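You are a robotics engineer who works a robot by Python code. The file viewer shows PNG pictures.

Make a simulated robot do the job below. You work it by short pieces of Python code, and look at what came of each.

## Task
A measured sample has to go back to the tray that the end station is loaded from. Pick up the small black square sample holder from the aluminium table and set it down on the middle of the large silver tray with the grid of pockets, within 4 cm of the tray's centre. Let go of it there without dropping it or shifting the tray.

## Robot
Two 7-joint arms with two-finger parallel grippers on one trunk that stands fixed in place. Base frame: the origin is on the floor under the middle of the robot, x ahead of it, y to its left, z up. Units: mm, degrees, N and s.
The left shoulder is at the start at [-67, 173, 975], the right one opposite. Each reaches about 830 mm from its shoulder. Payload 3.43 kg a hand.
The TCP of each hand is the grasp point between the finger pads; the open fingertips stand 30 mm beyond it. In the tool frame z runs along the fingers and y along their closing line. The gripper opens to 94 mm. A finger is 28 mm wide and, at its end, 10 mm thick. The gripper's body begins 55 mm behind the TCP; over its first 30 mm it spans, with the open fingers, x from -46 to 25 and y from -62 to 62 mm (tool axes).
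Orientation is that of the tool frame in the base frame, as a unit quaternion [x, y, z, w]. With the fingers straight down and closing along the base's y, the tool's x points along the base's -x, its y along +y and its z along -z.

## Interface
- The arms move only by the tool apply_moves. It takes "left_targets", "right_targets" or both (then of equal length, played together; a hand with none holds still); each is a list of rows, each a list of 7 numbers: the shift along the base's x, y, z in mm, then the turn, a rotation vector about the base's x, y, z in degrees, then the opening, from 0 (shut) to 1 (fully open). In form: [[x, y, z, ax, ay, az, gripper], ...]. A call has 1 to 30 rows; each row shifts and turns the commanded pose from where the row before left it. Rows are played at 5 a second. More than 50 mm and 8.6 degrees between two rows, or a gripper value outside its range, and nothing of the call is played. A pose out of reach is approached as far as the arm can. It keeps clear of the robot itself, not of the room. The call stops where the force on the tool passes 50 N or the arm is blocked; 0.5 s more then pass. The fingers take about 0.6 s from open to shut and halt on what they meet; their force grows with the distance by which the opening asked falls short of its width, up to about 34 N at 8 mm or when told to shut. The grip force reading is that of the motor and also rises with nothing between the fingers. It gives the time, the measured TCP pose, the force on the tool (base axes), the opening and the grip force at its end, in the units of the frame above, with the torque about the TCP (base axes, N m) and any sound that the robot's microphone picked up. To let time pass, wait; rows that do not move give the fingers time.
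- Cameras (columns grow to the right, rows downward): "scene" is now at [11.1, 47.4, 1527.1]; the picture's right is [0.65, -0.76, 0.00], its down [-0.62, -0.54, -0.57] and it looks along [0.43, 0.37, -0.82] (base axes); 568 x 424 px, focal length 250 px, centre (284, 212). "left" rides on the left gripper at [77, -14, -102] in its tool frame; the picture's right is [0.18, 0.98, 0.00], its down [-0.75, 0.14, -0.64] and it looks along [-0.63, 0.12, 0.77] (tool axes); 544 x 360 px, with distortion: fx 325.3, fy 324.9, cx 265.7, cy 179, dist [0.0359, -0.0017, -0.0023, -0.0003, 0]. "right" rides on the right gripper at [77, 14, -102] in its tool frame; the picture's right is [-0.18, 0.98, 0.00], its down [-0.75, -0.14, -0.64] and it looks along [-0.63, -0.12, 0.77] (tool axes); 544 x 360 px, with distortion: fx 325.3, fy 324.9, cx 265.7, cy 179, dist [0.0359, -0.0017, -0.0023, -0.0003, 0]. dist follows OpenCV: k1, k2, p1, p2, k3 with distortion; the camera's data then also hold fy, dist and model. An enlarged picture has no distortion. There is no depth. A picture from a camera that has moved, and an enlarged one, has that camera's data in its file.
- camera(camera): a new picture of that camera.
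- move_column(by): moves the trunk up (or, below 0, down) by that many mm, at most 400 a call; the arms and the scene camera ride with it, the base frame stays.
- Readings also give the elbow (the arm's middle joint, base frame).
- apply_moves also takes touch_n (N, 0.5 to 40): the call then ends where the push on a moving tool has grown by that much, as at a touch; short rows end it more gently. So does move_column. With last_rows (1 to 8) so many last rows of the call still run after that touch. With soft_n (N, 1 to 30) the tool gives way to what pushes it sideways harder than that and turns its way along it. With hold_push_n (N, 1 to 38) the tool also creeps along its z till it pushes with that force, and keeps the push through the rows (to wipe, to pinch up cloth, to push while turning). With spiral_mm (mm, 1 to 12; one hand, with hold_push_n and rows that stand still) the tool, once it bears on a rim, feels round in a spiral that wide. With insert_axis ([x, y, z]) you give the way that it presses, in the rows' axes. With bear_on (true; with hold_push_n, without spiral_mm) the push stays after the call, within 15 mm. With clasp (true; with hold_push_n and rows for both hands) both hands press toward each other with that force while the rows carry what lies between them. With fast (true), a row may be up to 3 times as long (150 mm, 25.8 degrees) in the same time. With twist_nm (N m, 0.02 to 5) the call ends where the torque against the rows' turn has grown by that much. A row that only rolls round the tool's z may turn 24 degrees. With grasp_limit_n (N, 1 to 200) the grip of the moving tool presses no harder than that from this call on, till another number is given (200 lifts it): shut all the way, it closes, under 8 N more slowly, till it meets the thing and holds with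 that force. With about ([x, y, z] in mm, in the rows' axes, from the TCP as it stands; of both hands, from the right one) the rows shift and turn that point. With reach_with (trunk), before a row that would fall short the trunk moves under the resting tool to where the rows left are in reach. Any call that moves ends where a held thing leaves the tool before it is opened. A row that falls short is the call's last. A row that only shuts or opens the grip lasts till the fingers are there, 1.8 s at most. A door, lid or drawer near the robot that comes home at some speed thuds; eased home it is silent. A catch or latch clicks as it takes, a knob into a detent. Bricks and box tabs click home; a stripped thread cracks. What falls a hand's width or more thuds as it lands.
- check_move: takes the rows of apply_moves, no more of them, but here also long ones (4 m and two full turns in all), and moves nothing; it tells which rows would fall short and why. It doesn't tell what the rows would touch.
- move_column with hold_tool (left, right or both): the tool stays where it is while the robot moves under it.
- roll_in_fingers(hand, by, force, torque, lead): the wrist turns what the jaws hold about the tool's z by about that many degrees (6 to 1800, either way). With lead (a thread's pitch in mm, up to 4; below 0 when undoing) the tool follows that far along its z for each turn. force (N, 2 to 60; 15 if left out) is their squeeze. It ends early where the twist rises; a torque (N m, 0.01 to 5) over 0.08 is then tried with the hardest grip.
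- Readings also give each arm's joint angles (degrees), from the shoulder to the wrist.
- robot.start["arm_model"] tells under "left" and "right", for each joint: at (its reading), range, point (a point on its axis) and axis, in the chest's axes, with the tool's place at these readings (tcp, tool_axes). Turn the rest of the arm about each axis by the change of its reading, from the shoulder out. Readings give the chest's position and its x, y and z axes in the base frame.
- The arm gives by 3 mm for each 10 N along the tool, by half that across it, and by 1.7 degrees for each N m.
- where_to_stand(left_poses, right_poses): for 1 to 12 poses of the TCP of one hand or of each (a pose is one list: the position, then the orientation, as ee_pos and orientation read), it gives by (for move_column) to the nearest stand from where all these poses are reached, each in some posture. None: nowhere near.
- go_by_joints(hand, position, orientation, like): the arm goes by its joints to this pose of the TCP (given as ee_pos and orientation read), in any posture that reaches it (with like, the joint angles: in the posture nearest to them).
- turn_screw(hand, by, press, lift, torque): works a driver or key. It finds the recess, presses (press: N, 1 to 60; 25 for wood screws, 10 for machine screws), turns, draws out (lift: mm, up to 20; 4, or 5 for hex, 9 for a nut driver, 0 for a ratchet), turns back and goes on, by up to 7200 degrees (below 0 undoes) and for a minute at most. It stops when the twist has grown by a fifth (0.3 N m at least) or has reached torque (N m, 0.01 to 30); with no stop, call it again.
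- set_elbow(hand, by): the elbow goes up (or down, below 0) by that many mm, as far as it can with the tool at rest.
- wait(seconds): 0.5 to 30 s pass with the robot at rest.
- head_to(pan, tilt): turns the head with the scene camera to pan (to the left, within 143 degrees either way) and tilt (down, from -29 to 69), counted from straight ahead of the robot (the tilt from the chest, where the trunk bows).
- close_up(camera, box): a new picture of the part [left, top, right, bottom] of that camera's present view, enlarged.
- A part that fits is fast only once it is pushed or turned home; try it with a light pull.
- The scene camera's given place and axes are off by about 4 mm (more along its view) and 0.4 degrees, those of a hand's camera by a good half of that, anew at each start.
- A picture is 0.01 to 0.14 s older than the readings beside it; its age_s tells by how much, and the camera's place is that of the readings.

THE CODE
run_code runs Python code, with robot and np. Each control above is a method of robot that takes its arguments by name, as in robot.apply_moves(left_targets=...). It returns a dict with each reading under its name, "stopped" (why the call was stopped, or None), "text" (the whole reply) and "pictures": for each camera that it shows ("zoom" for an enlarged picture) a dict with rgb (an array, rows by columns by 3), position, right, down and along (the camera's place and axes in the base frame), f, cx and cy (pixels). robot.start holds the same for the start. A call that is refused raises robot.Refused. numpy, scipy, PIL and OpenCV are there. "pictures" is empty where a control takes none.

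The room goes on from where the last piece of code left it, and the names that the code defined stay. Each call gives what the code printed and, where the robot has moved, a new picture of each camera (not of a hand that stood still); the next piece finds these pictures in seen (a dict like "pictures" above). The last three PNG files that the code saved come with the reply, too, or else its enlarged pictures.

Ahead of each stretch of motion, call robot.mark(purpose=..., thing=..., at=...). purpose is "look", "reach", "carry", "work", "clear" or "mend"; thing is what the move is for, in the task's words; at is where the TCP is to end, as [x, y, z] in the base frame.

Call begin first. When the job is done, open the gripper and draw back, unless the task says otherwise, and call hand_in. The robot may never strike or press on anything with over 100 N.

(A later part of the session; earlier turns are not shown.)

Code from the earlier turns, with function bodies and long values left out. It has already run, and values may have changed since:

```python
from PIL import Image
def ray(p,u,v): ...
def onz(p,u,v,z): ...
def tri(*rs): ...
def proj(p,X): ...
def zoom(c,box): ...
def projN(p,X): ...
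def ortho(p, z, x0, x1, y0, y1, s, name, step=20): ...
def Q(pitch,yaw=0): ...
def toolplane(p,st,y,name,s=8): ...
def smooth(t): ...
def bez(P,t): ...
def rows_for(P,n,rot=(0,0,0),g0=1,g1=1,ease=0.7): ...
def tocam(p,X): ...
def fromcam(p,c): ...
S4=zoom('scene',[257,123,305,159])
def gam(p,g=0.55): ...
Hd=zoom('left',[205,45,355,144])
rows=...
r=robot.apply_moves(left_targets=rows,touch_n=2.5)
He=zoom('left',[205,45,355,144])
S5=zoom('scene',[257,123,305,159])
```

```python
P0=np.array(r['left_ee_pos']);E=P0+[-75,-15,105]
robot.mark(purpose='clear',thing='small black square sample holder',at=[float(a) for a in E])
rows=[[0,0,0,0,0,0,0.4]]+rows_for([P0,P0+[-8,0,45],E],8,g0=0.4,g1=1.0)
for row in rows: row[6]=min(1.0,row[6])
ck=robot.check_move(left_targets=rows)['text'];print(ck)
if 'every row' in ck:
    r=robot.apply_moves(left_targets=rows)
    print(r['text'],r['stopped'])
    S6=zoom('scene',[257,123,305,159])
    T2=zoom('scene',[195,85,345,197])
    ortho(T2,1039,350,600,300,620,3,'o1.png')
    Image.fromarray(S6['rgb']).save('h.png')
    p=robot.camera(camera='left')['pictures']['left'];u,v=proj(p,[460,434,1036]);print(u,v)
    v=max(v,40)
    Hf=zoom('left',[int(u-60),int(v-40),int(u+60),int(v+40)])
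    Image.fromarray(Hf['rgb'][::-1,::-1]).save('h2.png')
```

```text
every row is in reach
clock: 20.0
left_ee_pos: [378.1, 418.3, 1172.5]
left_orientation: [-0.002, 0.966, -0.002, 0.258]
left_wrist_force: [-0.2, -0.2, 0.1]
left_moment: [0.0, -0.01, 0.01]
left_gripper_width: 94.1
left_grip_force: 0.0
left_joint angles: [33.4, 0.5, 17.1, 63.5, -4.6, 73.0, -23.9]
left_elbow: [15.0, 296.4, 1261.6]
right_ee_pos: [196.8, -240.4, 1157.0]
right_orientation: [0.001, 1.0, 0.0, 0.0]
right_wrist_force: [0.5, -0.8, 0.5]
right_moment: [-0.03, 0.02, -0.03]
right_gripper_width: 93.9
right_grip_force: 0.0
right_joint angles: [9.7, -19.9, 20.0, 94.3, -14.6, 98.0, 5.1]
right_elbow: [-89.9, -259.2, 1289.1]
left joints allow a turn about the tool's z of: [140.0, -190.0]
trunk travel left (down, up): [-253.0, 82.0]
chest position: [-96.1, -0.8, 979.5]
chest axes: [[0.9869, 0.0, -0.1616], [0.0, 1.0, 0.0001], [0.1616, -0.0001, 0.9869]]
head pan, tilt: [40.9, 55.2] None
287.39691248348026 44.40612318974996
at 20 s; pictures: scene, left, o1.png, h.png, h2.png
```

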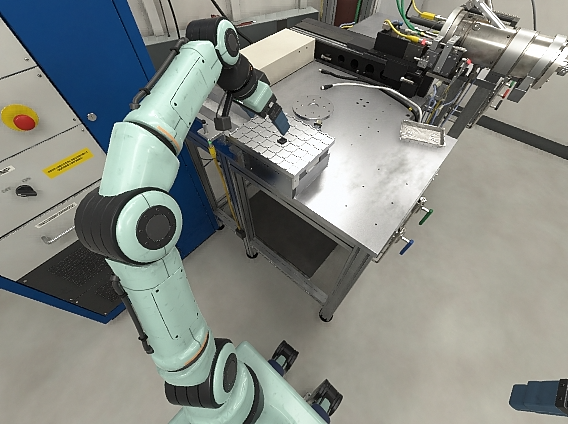

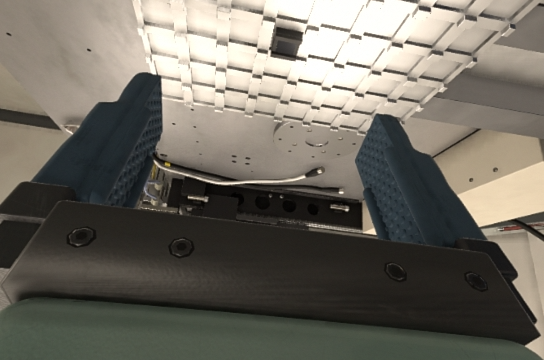

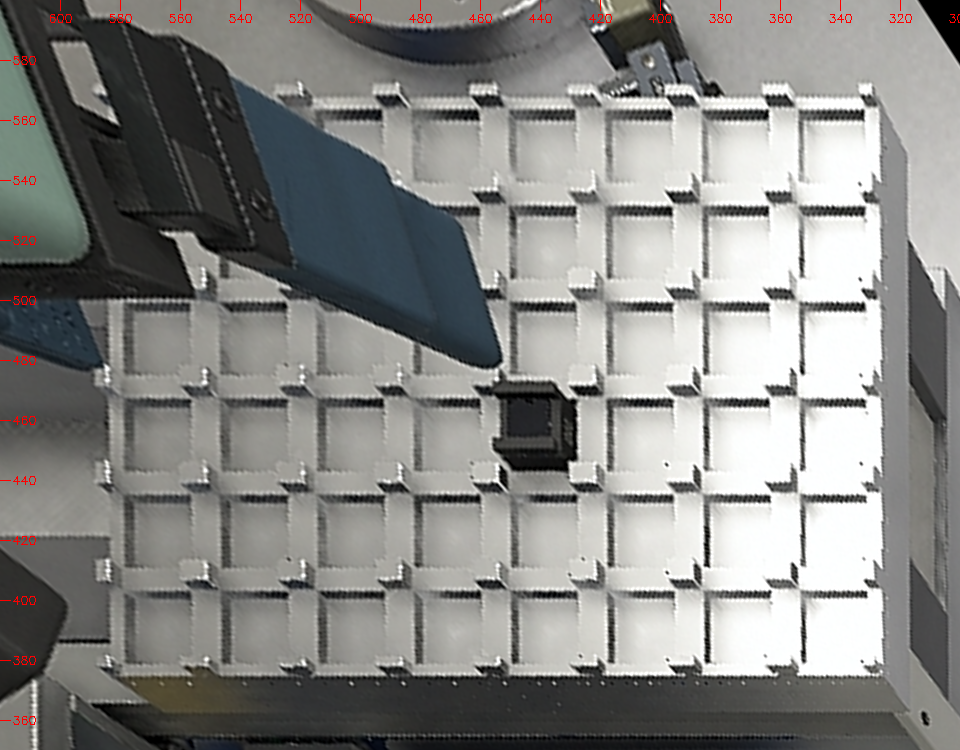

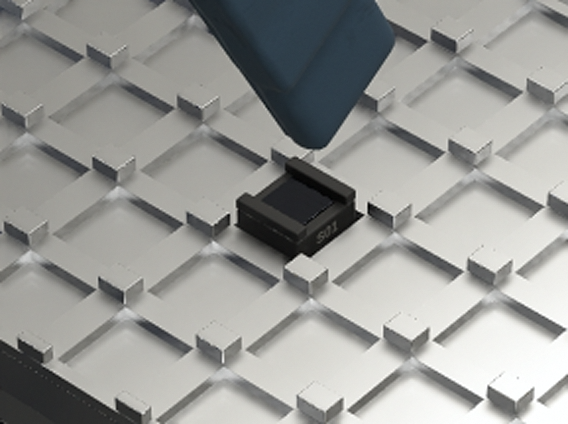

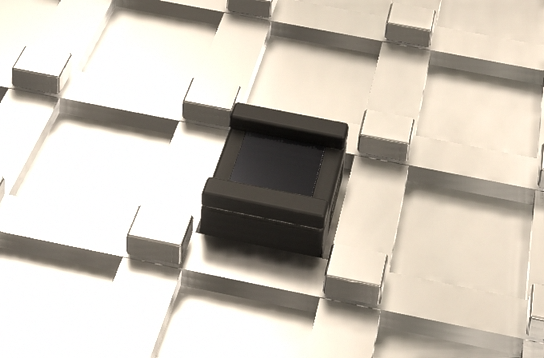

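Request:
hand_in()

```text
Handed in.
```

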